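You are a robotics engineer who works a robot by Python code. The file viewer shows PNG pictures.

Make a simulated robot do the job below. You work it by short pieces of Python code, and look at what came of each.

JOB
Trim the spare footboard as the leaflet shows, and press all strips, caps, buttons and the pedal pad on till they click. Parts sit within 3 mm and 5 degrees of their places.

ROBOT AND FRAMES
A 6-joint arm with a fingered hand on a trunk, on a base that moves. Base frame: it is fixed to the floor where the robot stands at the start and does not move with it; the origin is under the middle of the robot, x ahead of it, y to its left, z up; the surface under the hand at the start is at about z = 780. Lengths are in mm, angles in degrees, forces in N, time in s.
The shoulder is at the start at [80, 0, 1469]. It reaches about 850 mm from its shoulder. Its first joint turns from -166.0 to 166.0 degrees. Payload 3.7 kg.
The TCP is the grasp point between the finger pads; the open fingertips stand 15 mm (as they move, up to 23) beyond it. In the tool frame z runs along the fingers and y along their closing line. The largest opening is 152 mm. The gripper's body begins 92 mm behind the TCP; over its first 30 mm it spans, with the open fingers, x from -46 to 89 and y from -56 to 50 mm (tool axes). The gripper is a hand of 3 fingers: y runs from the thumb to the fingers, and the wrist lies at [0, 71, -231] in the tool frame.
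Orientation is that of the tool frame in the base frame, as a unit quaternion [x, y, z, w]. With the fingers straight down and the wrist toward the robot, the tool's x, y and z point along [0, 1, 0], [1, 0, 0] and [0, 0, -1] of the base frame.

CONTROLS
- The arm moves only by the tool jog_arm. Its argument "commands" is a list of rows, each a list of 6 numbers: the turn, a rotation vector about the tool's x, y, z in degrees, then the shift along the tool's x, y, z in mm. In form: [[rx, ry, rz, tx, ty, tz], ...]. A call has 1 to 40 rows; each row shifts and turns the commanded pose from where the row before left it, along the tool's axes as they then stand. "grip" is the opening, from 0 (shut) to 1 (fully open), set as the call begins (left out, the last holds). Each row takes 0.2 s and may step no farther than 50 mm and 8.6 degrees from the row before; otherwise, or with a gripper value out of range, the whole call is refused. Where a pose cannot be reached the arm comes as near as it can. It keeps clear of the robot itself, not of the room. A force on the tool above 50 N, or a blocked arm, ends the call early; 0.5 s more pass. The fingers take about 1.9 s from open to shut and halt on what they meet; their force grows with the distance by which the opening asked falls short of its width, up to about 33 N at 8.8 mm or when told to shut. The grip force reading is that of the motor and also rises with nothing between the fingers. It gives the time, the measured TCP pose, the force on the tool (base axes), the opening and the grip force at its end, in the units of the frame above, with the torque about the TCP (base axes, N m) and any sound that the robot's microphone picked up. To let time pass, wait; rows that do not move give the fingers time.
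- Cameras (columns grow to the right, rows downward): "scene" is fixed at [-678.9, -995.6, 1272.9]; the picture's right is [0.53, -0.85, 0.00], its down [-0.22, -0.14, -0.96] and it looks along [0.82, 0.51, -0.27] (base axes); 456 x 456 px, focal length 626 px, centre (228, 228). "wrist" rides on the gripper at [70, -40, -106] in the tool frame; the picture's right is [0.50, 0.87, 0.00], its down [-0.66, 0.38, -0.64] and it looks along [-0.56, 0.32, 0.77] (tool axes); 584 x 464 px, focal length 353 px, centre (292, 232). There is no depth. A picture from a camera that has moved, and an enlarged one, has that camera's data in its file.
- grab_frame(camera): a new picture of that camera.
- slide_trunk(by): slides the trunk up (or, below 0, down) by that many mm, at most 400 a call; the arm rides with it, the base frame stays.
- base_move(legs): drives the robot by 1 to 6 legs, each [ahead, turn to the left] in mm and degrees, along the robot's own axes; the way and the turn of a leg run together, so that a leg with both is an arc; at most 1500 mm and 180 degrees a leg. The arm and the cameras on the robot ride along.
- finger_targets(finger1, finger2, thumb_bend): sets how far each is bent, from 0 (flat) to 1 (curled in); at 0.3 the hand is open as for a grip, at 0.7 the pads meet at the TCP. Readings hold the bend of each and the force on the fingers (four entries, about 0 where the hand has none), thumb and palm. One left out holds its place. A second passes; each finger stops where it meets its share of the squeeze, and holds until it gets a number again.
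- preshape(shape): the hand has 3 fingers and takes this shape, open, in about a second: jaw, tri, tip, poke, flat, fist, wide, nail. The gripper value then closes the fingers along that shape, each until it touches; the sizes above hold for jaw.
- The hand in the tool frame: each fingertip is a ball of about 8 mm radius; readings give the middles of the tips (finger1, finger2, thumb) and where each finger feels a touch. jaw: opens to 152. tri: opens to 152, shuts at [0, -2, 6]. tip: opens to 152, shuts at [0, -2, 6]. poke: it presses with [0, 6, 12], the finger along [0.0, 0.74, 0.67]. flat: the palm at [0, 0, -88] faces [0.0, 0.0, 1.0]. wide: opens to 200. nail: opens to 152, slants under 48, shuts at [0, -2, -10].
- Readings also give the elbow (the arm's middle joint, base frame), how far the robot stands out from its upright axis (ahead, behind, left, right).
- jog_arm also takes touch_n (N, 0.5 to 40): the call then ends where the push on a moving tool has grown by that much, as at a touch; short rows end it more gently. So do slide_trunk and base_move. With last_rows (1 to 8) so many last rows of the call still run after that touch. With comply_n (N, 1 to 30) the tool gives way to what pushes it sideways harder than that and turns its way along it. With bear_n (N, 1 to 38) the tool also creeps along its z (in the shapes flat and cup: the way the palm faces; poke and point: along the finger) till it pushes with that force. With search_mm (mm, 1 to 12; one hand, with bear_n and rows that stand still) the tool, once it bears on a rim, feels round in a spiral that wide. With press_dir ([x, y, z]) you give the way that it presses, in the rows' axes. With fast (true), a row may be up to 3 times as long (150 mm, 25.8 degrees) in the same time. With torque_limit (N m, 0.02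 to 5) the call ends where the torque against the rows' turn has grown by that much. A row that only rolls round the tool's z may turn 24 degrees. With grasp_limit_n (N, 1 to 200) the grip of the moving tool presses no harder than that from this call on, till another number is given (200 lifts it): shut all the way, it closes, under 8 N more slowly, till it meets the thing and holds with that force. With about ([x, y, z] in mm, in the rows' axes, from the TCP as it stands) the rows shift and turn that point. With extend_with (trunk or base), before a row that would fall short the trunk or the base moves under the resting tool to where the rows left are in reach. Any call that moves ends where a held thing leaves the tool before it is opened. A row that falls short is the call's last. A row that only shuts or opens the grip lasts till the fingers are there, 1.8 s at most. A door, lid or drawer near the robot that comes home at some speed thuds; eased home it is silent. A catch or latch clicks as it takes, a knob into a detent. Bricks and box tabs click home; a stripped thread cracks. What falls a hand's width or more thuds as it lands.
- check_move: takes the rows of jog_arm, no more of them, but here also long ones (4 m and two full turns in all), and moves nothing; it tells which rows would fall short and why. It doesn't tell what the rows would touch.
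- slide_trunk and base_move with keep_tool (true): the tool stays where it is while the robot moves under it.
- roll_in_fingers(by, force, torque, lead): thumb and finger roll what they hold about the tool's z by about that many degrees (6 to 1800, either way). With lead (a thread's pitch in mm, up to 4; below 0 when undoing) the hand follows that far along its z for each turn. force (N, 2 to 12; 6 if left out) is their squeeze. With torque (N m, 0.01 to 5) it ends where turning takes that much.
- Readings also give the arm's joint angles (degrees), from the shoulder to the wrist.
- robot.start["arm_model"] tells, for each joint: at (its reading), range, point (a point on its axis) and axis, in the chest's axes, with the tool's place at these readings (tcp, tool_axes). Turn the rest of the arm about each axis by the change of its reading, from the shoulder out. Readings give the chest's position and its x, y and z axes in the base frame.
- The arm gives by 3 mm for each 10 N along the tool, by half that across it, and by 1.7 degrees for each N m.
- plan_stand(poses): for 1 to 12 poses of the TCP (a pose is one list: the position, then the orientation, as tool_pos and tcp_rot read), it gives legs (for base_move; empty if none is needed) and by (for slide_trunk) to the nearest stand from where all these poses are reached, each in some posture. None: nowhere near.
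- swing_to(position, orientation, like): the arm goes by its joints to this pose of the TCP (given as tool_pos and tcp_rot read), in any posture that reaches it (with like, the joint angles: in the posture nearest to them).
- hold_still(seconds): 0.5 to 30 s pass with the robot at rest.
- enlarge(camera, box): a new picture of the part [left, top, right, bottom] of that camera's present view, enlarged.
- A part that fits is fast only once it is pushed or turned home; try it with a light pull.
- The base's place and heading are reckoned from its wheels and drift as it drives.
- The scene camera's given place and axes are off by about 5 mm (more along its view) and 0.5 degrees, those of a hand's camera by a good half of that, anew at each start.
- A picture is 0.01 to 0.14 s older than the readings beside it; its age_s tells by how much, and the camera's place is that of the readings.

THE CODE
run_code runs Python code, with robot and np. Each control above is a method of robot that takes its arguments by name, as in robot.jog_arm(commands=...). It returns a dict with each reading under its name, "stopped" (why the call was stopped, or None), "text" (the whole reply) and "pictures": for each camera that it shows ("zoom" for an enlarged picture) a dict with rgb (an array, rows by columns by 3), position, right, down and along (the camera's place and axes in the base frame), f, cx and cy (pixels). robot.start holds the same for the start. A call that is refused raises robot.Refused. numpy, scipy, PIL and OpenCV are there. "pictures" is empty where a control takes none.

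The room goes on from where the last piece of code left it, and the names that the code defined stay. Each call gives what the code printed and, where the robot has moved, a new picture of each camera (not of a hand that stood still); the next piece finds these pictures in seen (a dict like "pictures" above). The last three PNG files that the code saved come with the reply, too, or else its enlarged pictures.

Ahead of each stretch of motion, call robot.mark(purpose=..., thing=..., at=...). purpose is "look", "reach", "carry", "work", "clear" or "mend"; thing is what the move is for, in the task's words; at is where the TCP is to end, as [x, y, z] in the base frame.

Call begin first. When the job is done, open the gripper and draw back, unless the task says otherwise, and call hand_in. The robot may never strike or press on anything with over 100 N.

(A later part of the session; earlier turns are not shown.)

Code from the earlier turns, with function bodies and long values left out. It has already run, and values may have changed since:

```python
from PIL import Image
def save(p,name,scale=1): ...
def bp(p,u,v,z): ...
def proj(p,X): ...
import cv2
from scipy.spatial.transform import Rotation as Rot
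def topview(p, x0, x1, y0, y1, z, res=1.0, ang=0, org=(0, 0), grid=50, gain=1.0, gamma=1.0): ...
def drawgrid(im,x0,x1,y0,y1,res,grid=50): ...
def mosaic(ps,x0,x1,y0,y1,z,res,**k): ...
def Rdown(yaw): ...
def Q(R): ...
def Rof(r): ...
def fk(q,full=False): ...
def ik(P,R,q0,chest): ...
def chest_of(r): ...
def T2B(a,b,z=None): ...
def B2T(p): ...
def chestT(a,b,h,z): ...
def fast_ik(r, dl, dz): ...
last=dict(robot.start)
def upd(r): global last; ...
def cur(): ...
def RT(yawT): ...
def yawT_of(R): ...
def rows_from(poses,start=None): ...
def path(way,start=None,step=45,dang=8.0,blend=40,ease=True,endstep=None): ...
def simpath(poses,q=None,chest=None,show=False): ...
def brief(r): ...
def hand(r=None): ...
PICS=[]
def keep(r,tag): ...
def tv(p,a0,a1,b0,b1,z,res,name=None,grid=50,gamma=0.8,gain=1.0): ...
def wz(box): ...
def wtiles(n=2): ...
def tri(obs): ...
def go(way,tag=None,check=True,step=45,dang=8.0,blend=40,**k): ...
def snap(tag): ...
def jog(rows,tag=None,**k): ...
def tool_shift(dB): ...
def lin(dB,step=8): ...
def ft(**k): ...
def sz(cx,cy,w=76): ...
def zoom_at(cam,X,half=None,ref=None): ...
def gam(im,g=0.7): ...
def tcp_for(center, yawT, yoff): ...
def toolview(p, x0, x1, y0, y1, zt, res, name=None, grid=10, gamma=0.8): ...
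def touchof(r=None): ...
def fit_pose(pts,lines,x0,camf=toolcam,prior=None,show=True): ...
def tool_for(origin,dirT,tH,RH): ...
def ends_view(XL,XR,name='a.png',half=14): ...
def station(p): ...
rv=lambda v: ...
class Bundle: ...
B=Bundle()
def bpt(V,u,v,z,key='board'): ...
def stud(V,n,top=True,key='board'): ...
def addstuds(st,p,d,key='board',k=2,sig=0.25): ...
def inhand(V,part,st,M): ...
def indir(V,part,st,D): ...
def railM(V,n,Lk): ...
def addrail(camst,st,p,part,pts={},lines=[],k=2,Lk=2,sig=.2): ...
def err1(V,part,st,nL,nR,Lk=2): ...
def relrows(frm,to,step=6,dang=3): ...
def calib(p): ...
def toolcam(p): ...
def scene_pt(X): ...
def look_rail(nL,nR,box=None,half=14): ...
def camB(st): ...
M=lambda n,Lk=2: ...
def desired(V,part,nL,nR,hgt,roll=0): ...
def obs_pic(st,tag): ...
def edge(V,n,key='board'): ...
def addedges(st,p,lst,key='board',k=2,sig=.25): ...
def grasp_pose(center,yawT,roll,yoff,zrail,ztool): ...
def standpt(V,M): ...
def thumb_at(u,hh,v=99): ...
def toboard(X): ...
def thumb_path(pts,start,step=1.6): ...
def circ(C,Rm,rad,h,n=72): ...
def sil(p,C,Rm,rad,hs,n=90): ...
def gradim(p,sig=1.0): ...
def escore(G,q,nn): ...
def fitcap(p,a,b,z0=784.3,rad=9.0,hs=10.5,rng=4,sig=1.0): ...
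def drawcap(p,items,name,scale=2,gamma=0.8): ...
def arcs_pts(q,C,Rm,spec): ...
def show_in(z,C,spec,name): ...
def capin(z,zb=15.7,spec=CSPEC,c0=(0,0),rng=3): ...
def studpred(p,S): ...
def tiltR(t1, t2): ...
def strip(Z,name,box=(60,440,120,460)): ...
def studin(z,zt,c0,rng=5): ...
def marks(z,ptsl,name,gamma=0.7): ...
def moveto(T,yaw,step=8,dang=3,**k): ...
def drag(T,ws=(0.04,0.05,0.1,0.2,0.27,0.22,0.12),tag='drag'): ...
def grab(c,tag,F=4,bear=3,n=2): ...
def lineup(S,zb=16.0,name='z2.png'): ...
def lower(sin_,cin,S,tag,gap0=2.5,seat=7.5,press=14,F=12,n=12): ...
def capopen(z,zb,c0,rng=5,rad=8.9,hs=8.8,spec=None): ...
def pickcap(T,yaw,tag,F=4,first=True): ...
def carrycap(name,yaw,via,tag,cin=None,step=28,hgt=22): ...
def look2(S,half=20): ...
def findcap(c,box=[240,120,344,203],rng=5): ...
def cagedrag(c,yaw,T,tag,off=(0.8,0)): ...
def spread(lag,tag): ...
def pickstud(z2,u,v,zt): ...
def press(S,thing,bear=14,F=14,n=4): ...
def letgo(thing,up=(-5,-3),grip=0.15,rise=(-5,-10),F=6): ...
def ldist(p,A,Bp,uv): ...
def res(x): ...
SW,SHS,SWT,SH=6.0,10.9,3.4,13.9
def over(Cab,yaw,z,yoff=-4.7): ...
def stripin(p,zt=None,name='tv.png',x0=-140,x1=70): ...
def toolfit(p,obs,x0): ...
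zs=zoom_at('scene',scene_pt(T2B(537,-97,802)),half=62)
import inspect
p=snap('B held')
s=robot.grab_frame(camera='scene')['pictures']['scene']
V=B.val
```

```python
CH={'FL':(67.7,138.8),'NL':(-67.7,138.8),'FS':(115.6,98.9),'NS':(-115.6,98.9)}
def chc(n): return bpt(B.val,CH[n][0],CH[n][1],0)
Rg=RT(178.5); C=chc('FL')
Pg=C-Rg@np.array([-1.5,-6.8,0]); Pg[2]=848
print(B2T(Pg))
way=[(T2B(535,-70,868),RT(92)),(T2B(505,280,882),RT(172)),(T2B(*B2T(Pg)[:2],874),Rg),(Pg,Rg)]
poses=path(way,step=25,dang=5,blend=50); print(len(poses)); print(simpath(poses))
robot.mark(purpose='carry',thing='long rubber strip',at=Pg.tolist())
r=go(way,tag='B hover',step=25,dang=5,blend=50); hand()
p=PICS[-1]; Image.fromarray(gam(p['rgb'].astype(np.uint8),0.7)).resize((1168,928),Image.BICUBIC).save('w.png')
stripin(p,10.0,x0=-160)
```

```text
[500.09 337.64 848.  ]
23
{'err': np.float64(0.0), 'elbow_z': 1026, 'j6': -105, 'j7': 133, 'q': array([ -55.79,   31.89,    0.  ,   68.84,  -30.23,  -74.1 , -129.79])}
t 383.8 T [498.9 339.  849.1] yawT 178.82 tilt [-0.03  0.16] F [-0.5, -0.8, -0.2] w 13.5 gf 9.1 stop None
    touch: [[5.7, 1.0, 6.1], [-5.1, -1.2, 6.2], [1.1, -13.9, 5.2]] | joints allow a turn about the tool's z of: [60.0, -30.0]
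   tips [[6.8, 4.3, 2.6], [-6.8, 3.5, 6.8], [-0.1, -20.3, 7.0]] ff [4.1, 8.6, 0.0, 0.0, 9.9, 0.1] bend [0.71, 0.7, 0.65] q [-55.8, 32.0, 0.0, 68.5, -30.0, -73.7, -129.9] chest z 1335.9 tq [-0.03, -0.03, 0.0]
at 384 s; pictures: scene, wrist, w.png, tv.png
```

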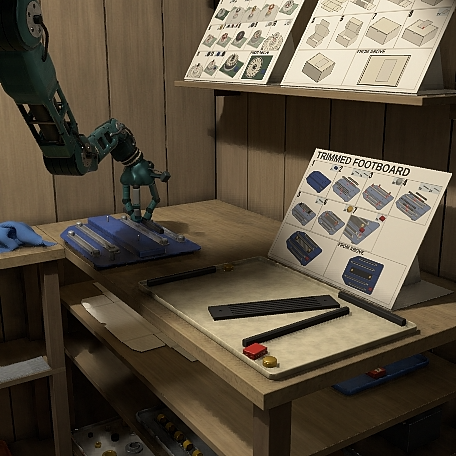

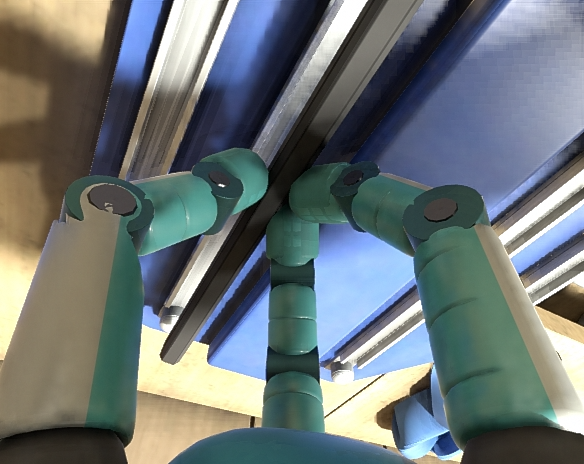

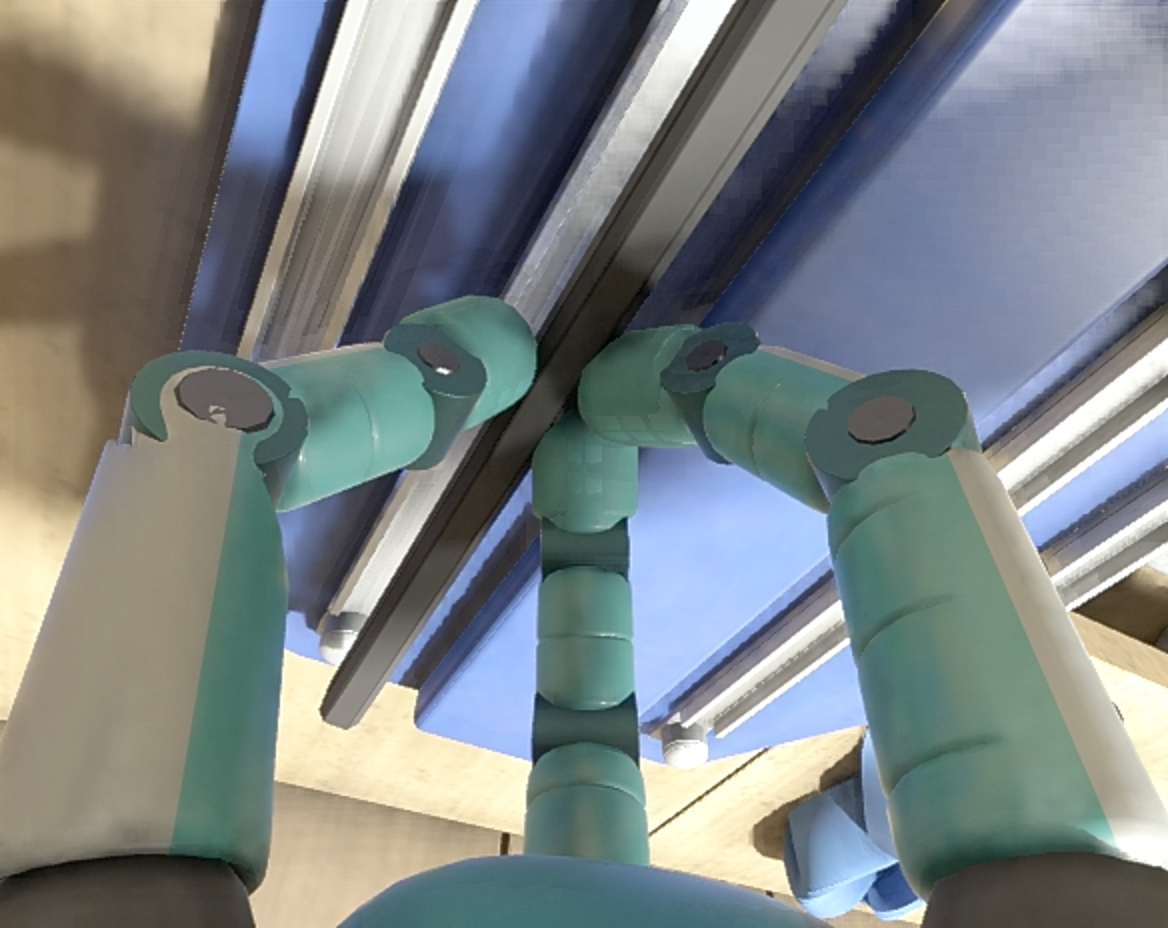

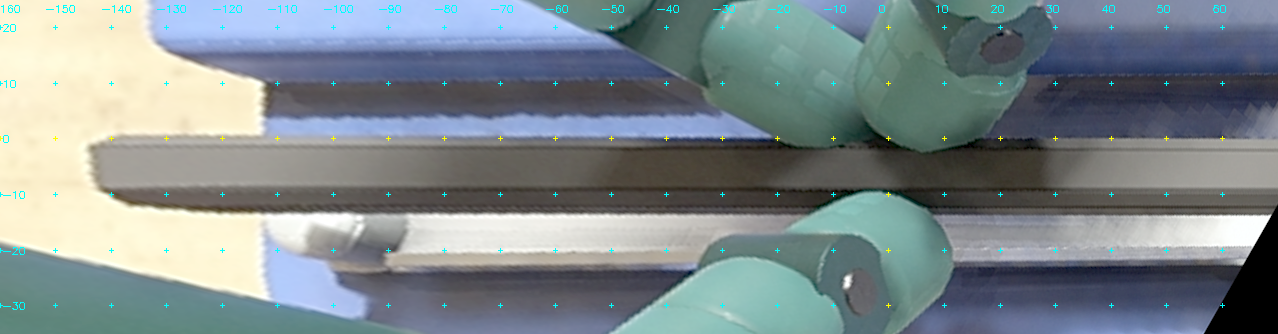

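```python
print(SW,SHS,SWT,SH)
def stripedges(c,R,L):
    # c: bottom centre, R columns: along, across, up
    prof=[(-6,1.1),(-6,10.9),(-3.4,13.9),(3.4,13.9),(6,10.9),(6,1.1),(4.9,0),(-4.9,0)]
    E=[]
    for y,z in prof: E.append(np.array([c+R@[x,y,z] for x in np.linspace(-L/2,L/2,2)]))
    for x in (-L/2,L/2): E.append(np.array([c+R@[x,y,z] for y,z in prof+prof[:1]]))
    return E
def chedges(n):
    u,vc=CH[n]; E=[]
    for du in (-9.3,-6.3,6.3,9.3):
        E.append(np.array([bpt(B.val,u+du,v,812.85-804.15) for v in (9,2*vc-9)]))
    for v in (0,2*vc):
        c=bpt(B.val,u,v,0)
        for z in (812.9,817): E.append(np.array([[c[0]+9*np.cos(t),c[1]+9*np.sin(t),z] for t in np.linspace(0,2*np.pi,25)]))
    return E
def overlay(z,sets,name=None,gamma=0.6,scale=1.5):
    q=calib(z); im=gam(z['rgb'].astype(np.uint8),gamma); im=cv2.resize(im,None,fx=scale,fy=scale,interpolation=cv2.INTER_CUBIC)
    for E,col in sets:
        for e in E:
            ee=np.concatenate([np.linspace(e[i],e[i+1],30) for i in range(len(e)-1)])
            uv=proj(q,ee)*scale-0.5
            ok=np.all(np.abs(uv)<20000,1)
            cv2.polylines(im,[np.round(uv[ok]*16).astype(np.int32)],False,col,1,cv2.LINE_AA,4)
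    if name: Image.fromarray(im).save(name)
    return im
def inhand(Ps,Rs,x,y,z,yaw=0,pitch=0):
    R=Rs@rv([0,pitch,0])@rv([0,0,yaw])@np.diag([1,-1,-1]); return Ps+Rs@np.array([x,y,z]),R
Ps,Rs=station(PICS[-1]); print(B2T(Ps),yawT_of(Rs))
c,R=inhand(Ps,Rs,-1.5,-6.8,17.5)
eL=c+R@[-126.5,0,5]; eR=c+R@[126.5,0,5]
z1=zoom_at('scene',eL+[0,0,-8],16); z2=zoom_at('scene',eR+[0,0,-8],16); z3=zoom_at('wrist',eL+[0,0,-8],48)
sets=[(stripedges(c,R,253),(255,255,0)),(chedges('FL'),(255,0,0))]
a=np.hstack([overlay(z1,sets),overlay(z2,sets)]); b=np.hstack([overlay(z1,[]),overlay(z2,[])])
Image.fromarray(np.vstack([a,b])).save('a.png'); 
Image.fromarray(np.hstack([overlay(z3,sets,scale=1.3),overlay(z3,[],scale=1.3)])).save('b.png')
overlay(PICS[-1],sets,'c.png',scale=2);
```

```text
6.0 10.9 3.4 13.9
[498.94 339.37 849.04] 178.7923501378308
at 384 s; pictures: a.png, b.png, c.png
```

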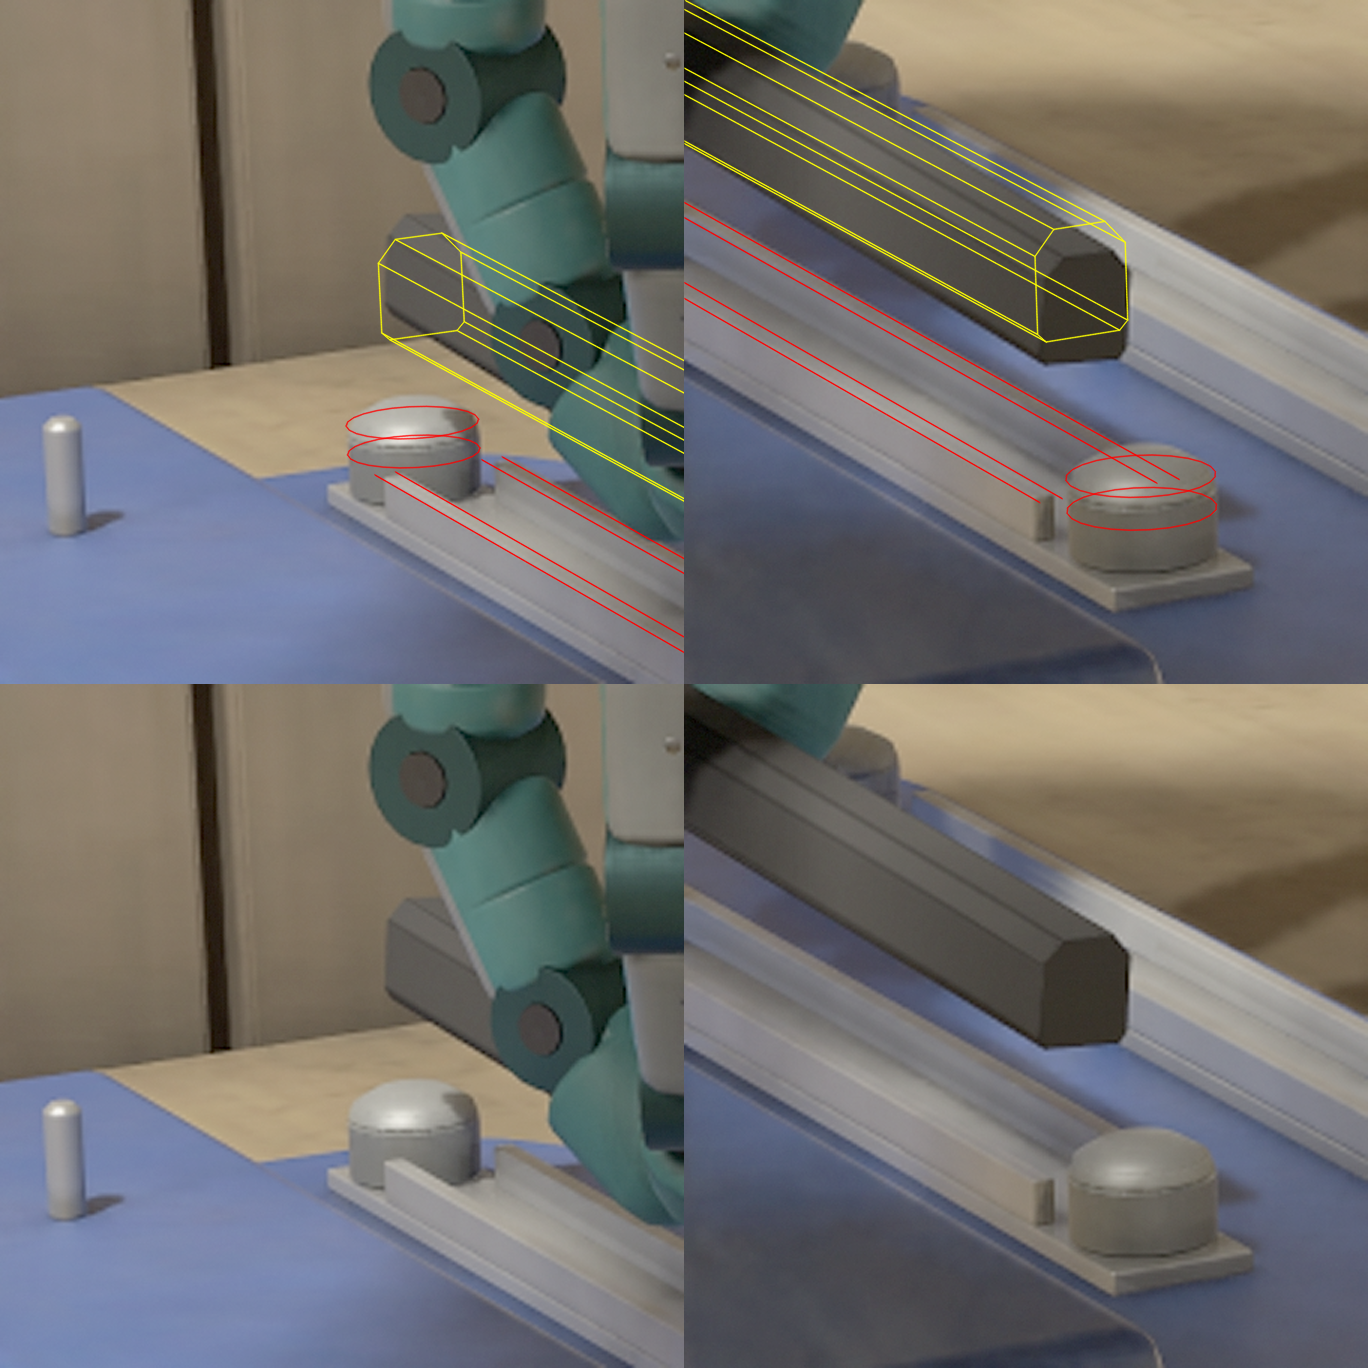

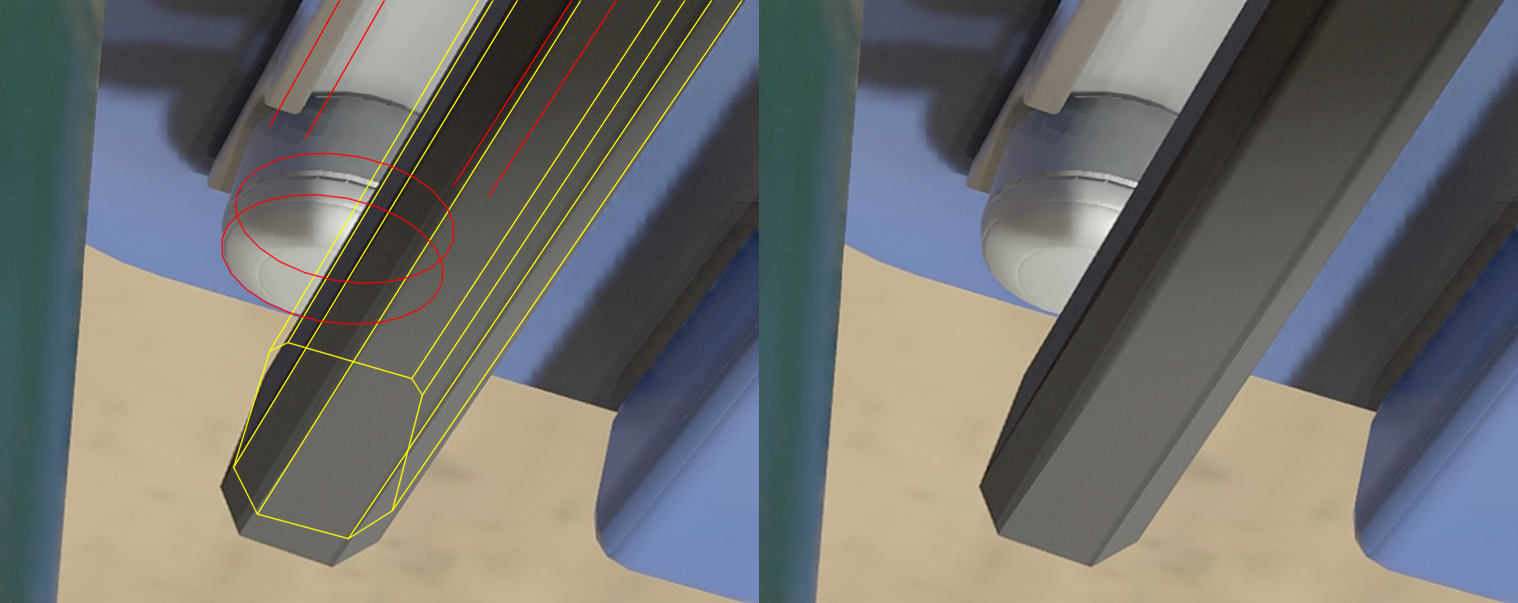

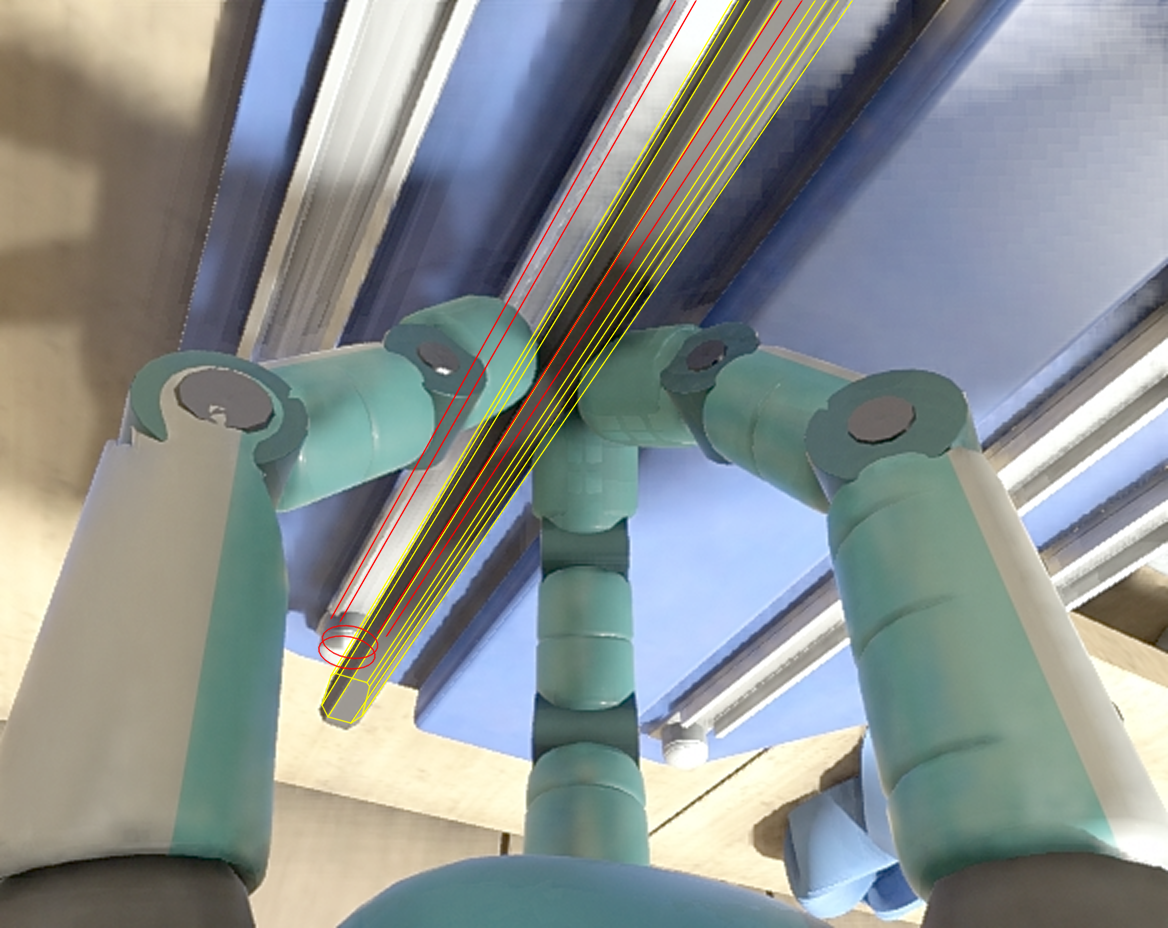

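```python
from scipy.optimize import least_squares
def fitpose(obs,c0,R0,prior=(0.02,0.02,0.02,0.3,0.02,0.02),L0=253,fitL=False):
    qs=[(calib(z),np.array(X,float),np.array(uv,float),s) for z,X,uv,s in obs]
    def mk(x): return c0+R0@x[:3], R0@rv(x[3:6])
    def res(x):
        c,R=mk(x); o=[]
        for q,X,uv,s in qs:
            XX=X.copy(); XX[:,0]*=(L0+x[6])/2
            W=c+XX@R.T; d=np.linalg.norm(W-q['position'],axis=1)[:,None]
            o+=list(((proj(q,W)-uv/s)*d/q['f']).ravel())
        return np.r_[o,x[:6]*np.array(prior),x[6]*(0.05 if fitL else 30)]
    s=least_squares(res,np.zeros(7)); c,R=mk(s.x); print('rms mm',np.sqrt(np.mean(s.fun[:-7]**2)).round(2),'L',round(L0+s.x[6],1))
    return c,R
def inchan(c,R,n,L):
    u,vc=CH[n]
    for nm,x in (('left',-L/2),('mid',0),('right',L/2)):
        X=c+R@[x,0,0]; t=toboard(X); print(nm,'du %.2f dv %.2f z %.2f'%(t[0]-u,t[1]-vc+x*(1 if (R[:,0]@(T2B(0,1,0)-T2B(0,0,0)))<0 else -1),X[2]))
    print('roll',np.degrees(np.arcsin(R[2,1])).round(1),'pitch',np.degrees(np.arcsin(R[2,0])).round(2))
obs=[(z2,[(1,-3.4,13.9),(1,3.4,13.9),(1,-6,10.9),(1,6,10.9),(1,-4.9,0),(1,4.9,0)],[(376,254),(428,252),(359,278),(445,272),(362,364),(436,359)],1.5),
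     (z1,[(-1,-3.4,13.9),(-1,-6,10.9),(-1,-6,1.1)],[(405,215),(387,242),(386,307)],1.5),
     (z3,[(-1,3.4,13.9),(-1,-3.4,13.9),(-1,6,10.9),(-1,-6,10.9)],[(241,535),(332,566),(221,487),(380,537)],1.3)]
c1,R1=fitpose(obs,c,R); inchan(c1,R1,'FL',253)
c1b,R1b=fitpose(obs,c,R,fitL=True); inchan(c1b,R1b,'FL',253)
print('in hand',Rs.T@(c1-Ps), Rot.from_matrix(Rs.T@R1@np.diag([1,-1,-1])).as_rotvec(degrees=True))
overlay(PICS[-1],[(stripedges(c1,R1,253),(255,255,0))],'c.png',scale=2);
```

```text
rms mm 0.21 L 253.0
left du -1.57 dv 0.09 z 835.14
mid du -1.43 dv 0.13 z 831.78
right du -1.30 dv 0.18 z 828.41
roll -2.5 pitch -1.52
rms mm 0.2 L 251.7
left du -1.58 dv 0.74 z 835.16
mid du -1.14 dv 0.79 z 831.58
right du -0.70 dv 0.84 z 828.00
roll -2.5 pitch -1.62
in hand [ 0.14 -6.55 17.26] [-2.49 -1.38  0.2 ]
at 384 s; pictures: c.png
```

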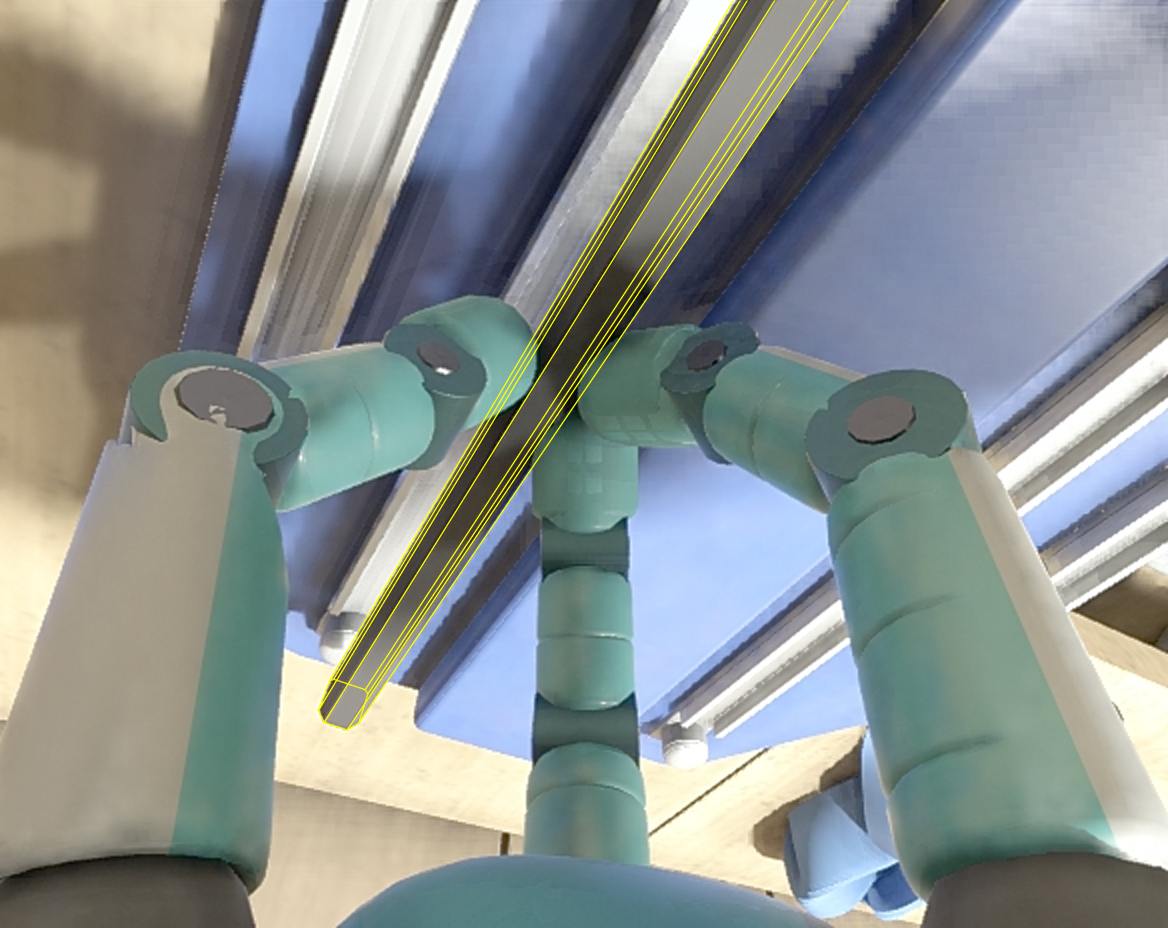

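```python
def chanpose(n,z,pitch=0,du=0,dv=0,roll=0):
    u,vc=CH[n]; c=bpt(B.val,u+du,vc+dv,0); c[2]=z
    ex=bpt(B.val,u,0,0)-bpt(B.val,u,100,0); ex/=np.linalg.norm(ex); ez=np.array([0,0,1.]); 
    R=np.stack([ex,np.cross(ez,ex),ez],1)@rv([0,-pitch,0])@rv([roll,0,0]); return c,R
def partmove(c1,R1,c2,R2,step=6,dang=2,pic=None,**k):
    Ps,Rs=station(pic or PICS[-1]); D=R2@R1.T
    P2=c2+D@(Ps-c1); poses=path([(P2,D@Rs)],start=(Ps,Rs),step=step,dang=dang)
    return jog(rows_from(poses,(Ps,Rs)),**k)
c2,R2=chanpose('FL',819.0,pitch=-1.9,dv=-0.3,roll=-0.5); inchan(c2,R2,'FL',253)
hold=(Rs.T@(c1-Ps),Rs.T@R1)
r=partmove(c1,R1,c2,R2,tag='B low'); hand()
def held(hold):
    Ps,Rs=station(PICS[-1]); return Ps+Rs@hold[0],Rs@hold[1]
def lookstrip(c,R,n,L,ov=True,half=14):
    global z1,z2,z3
    eL=c+R@[-L/2,0,5]; eR=c+R@[L/2,0,5]
    z1=zoom_at('scene',eL,half); z2=zoom_at('scene',eR,half); z3=zoom_at('wrist',eL,48)
    sets=[(stripedges(c,R,L),(255,255,0))]
    a=np.hstack([overlay(z1,sets),overlay(z2,sets)]); b=np.hstack([overlay(z1,[]),overlay(z2,[])])
    Image.fromarray(np.vstack([b,a])).save('a.png'); 
    Image.fromarray(np.hstack([overlay(z3,[],scale=1.3),overlay(z3,sets+[(chedges(n),(255,0,0))],scale=1.3)])).save('b.png')
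c,R=held(hold); inchan(c,R,'FL',253); lookstrip(c,R,'FL',253)
overlay(PICS[-1],[],'c.png',scale=2);
```

```text
left du 0.00 dv -0.37 z 823.19
mid du 0.00 dv -0.30 z 819.00
right du 0.00 dv -0.23 z 814.81
roll -0.5 pitch -1.9
t 385.1 T [500.1 338.  835.8] yawT 178.31 tilt [1.97 0.06] F [1.4, -0.1, -0.5] w 13.5 gf 9.0 stop None
    touch: [[5.4, -0.1, 5.8], [-4.8, -0.7, 5.5], [0.2, -14.4, 5.6]] | joints allow a turn about the tool's z of: [60.0, -30.0]
   tips [[6.8, 4.3, 2.6], [-6.8, 3.5, 6.8], [-0.1, -20.3, 7.0]] ff [4.1, 8.7, 0.1, 0.0, 9.9, 0.1] bend [0.71, 0.7, 0.65] q [-56.5, 31.0, 0.0, 66.9, -32.6, -70.8, -127.0] chest z 1335.9 tq [0.0, -0.03, -0.04]
left du 1.22 dv -1.05 z 821.83
mid du 0.44 dv -1.01 z 818.61
right du -0.34 dv -0.96 z 815.39
roll -0.5 pitch -1.46
at 385 s; pictures: scene, wrist, a.png, b.png, c.png
```

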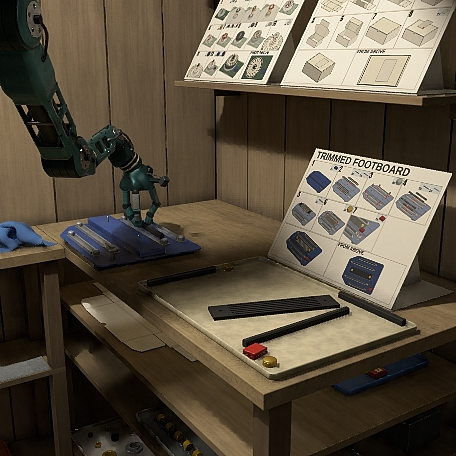

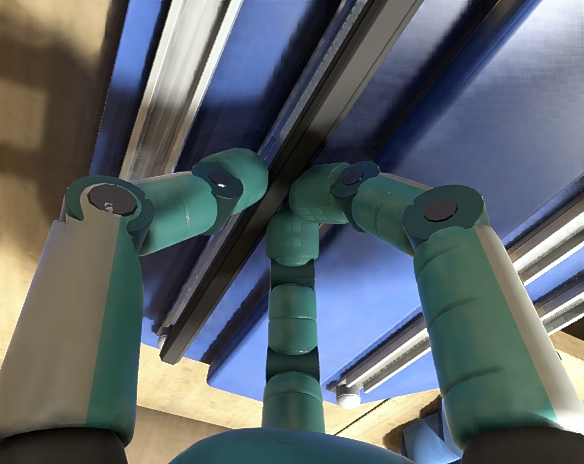

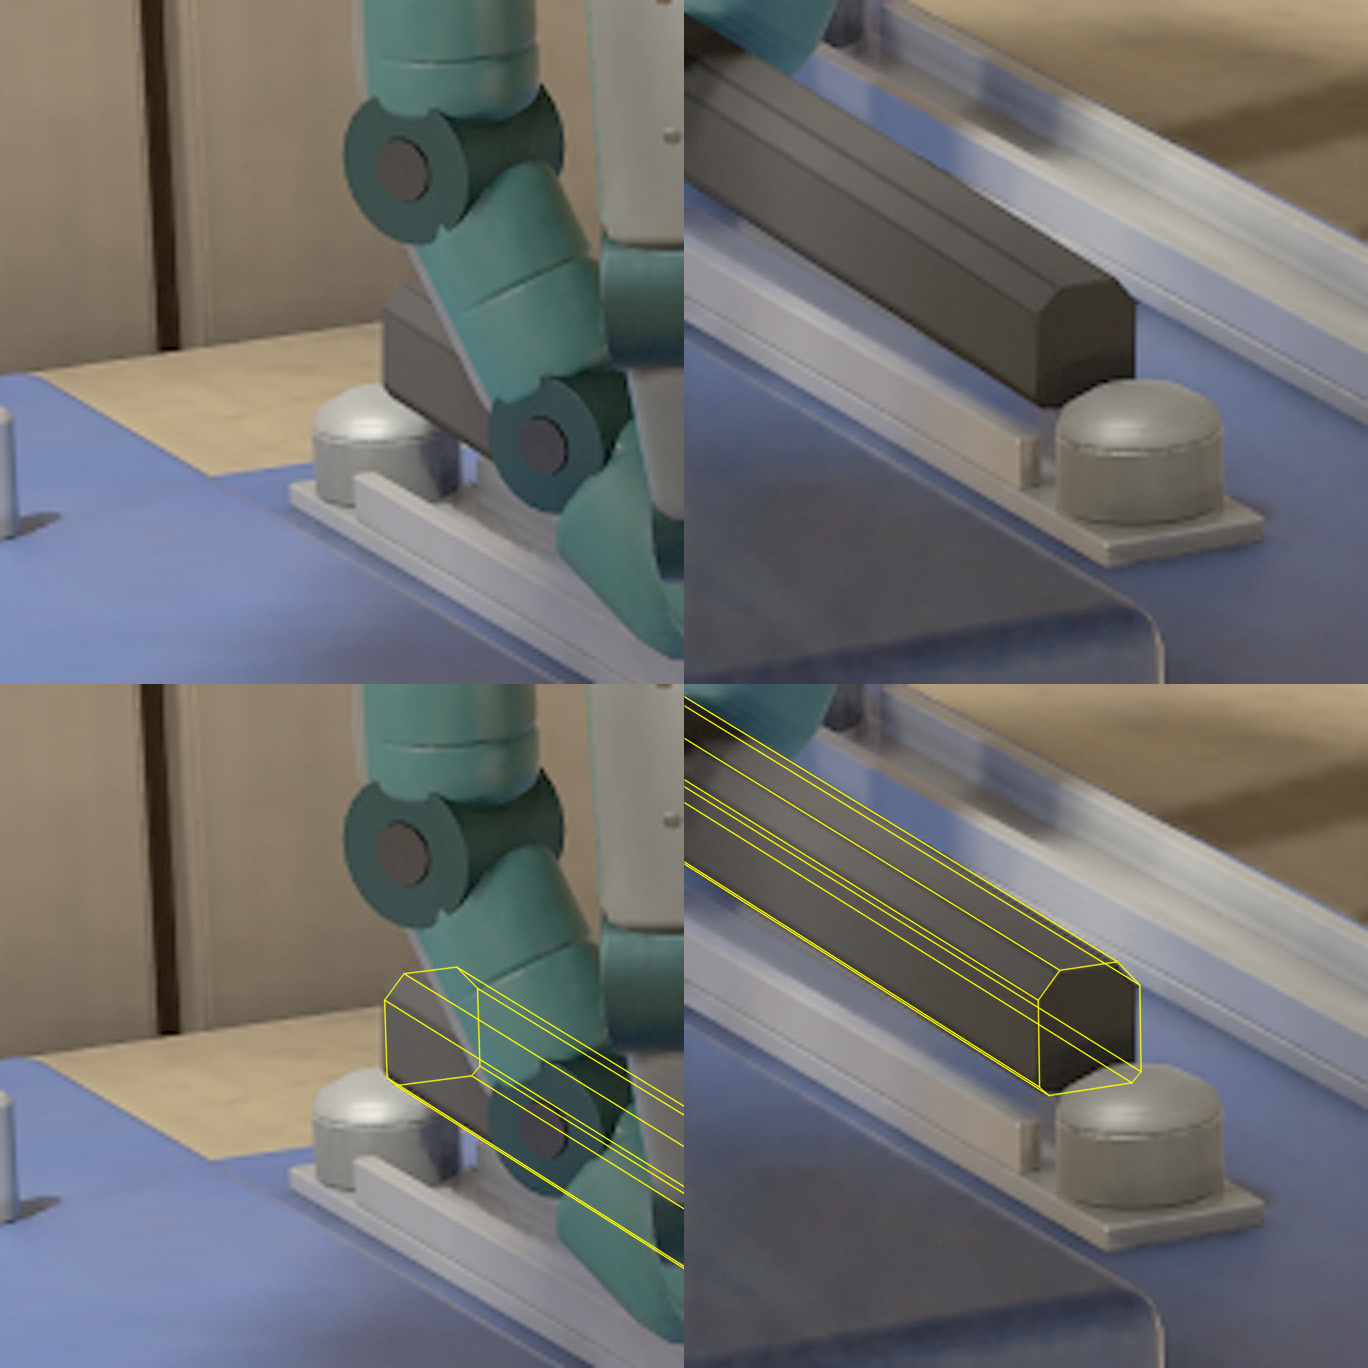

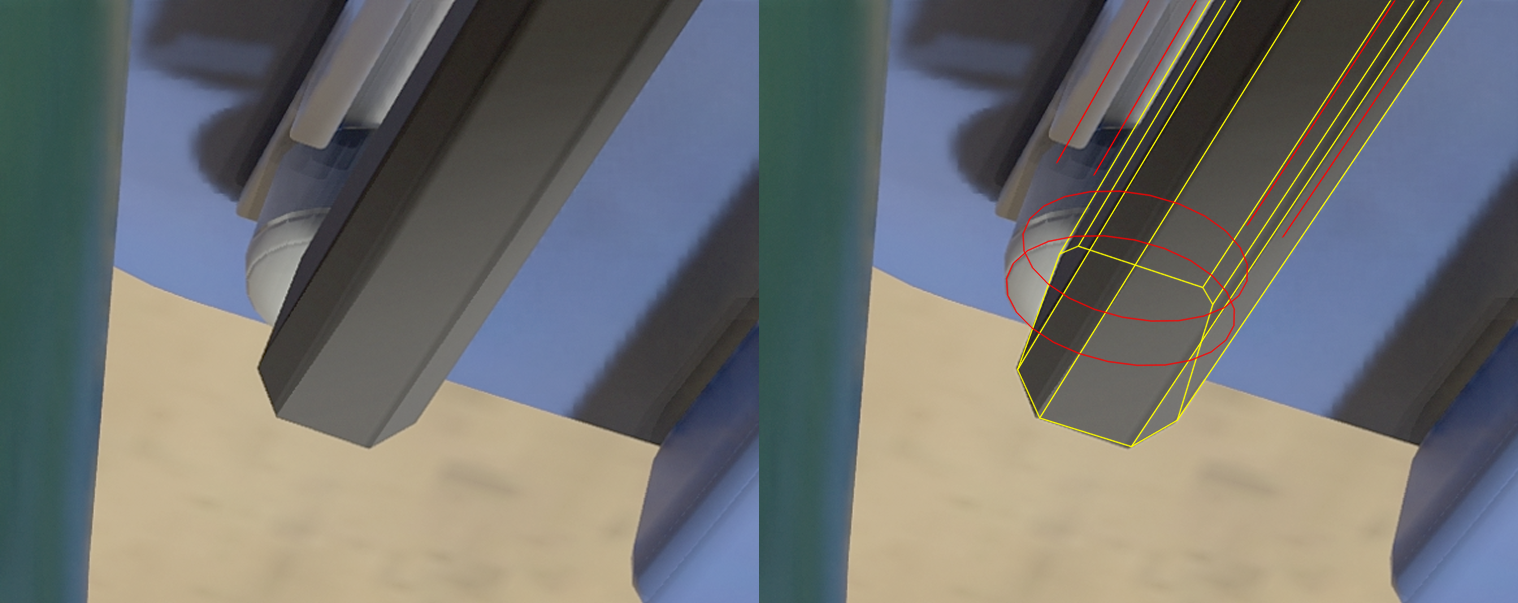

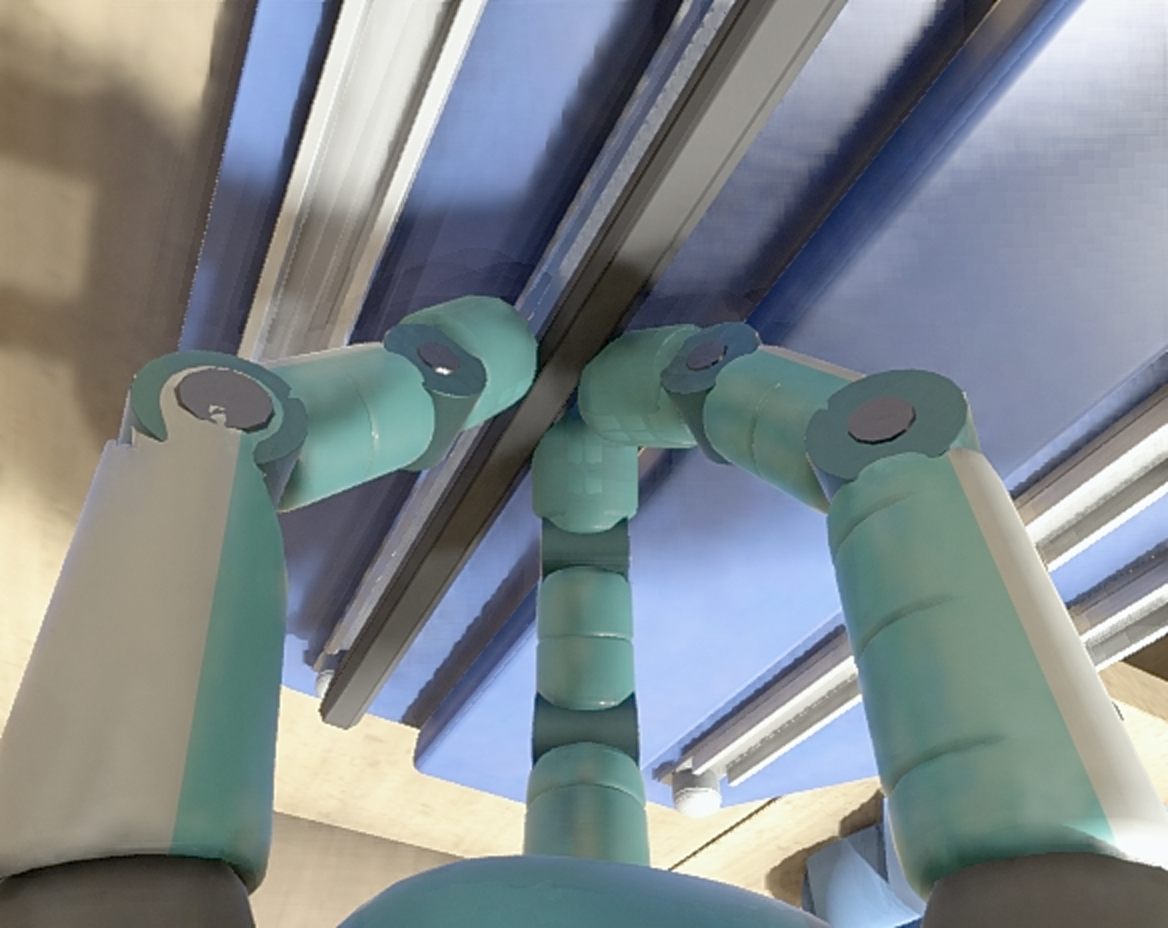

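```python
c2,R2=chanpose('FL',817.0,pitch=-1.6,dv=-0.2,du=0.3,roll=-0.5)
Ps,Rs=station(PICS[-1]); D=R2@R.T; P2=c2+D@(Ps-c)
rows=rows_from([(P2,D@Rs)]+[(P2-[0,0,1.0*i],D@Rs) for i in range(1,10)],(Ps,Rs))
robot.mark(purpose='carry',thing='long rubber strip',at=(P2-[0,0,6]).tolist())
r=jog(rows,touch_n=2.5,tag='B down'); hand()
c,R=held(hold); inchan(c,R,'FL',253); lookstrip(c,R,'FL',253)
overlay(PICS[-1],[],'c.png',scale=2);
```

```text
t 387.5 T [500.  339.9 828.2] yawT 178.71 tilt [2.32 0.39] F [0.3, -0.3, 0.5] w 13.5 gf 9.0 stop stopped in row 10: the force on the tool changed by as much as was asked; the commanded pose now lies on the row's line, as far along as the tool got
    touch: [[3.2, 0.1, 4.7], [-5.5, -0.9, 7.1], [0.5, -13.7, 6.6]] | joints allow a turn about the tool's z of: [60.0, -30.0] | stopped in row 10: the force on the tool changed by as much as was asked; the commanded pose now lies on the row's line, as far along as the tool got
   tips [[6.8, 4.3, 2.6], [-6.3, 3.9, 5.9], [-0.1, -20.3, 7.0]] ff [4.3, 10.1, 0.1, 0.0, 10.2, 0.0] bend [0.71, 0.7, 0.65] q [-56.4, 30.7, 0.0, 65.6, -32.7, -68.8, -126.3] chest z 1335.9 tq [0.0, -0.01, 0.01]
left du -0.09 dv 0.98 z 814.90
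mid du 0.25 dv 1.05 z 810.80
right du 0.58 dv 1.12 z 806.70
roll -0.2 pitch -1.86
at 387 s; pictures: scene, wrist, a.png, b.png, c.png
```

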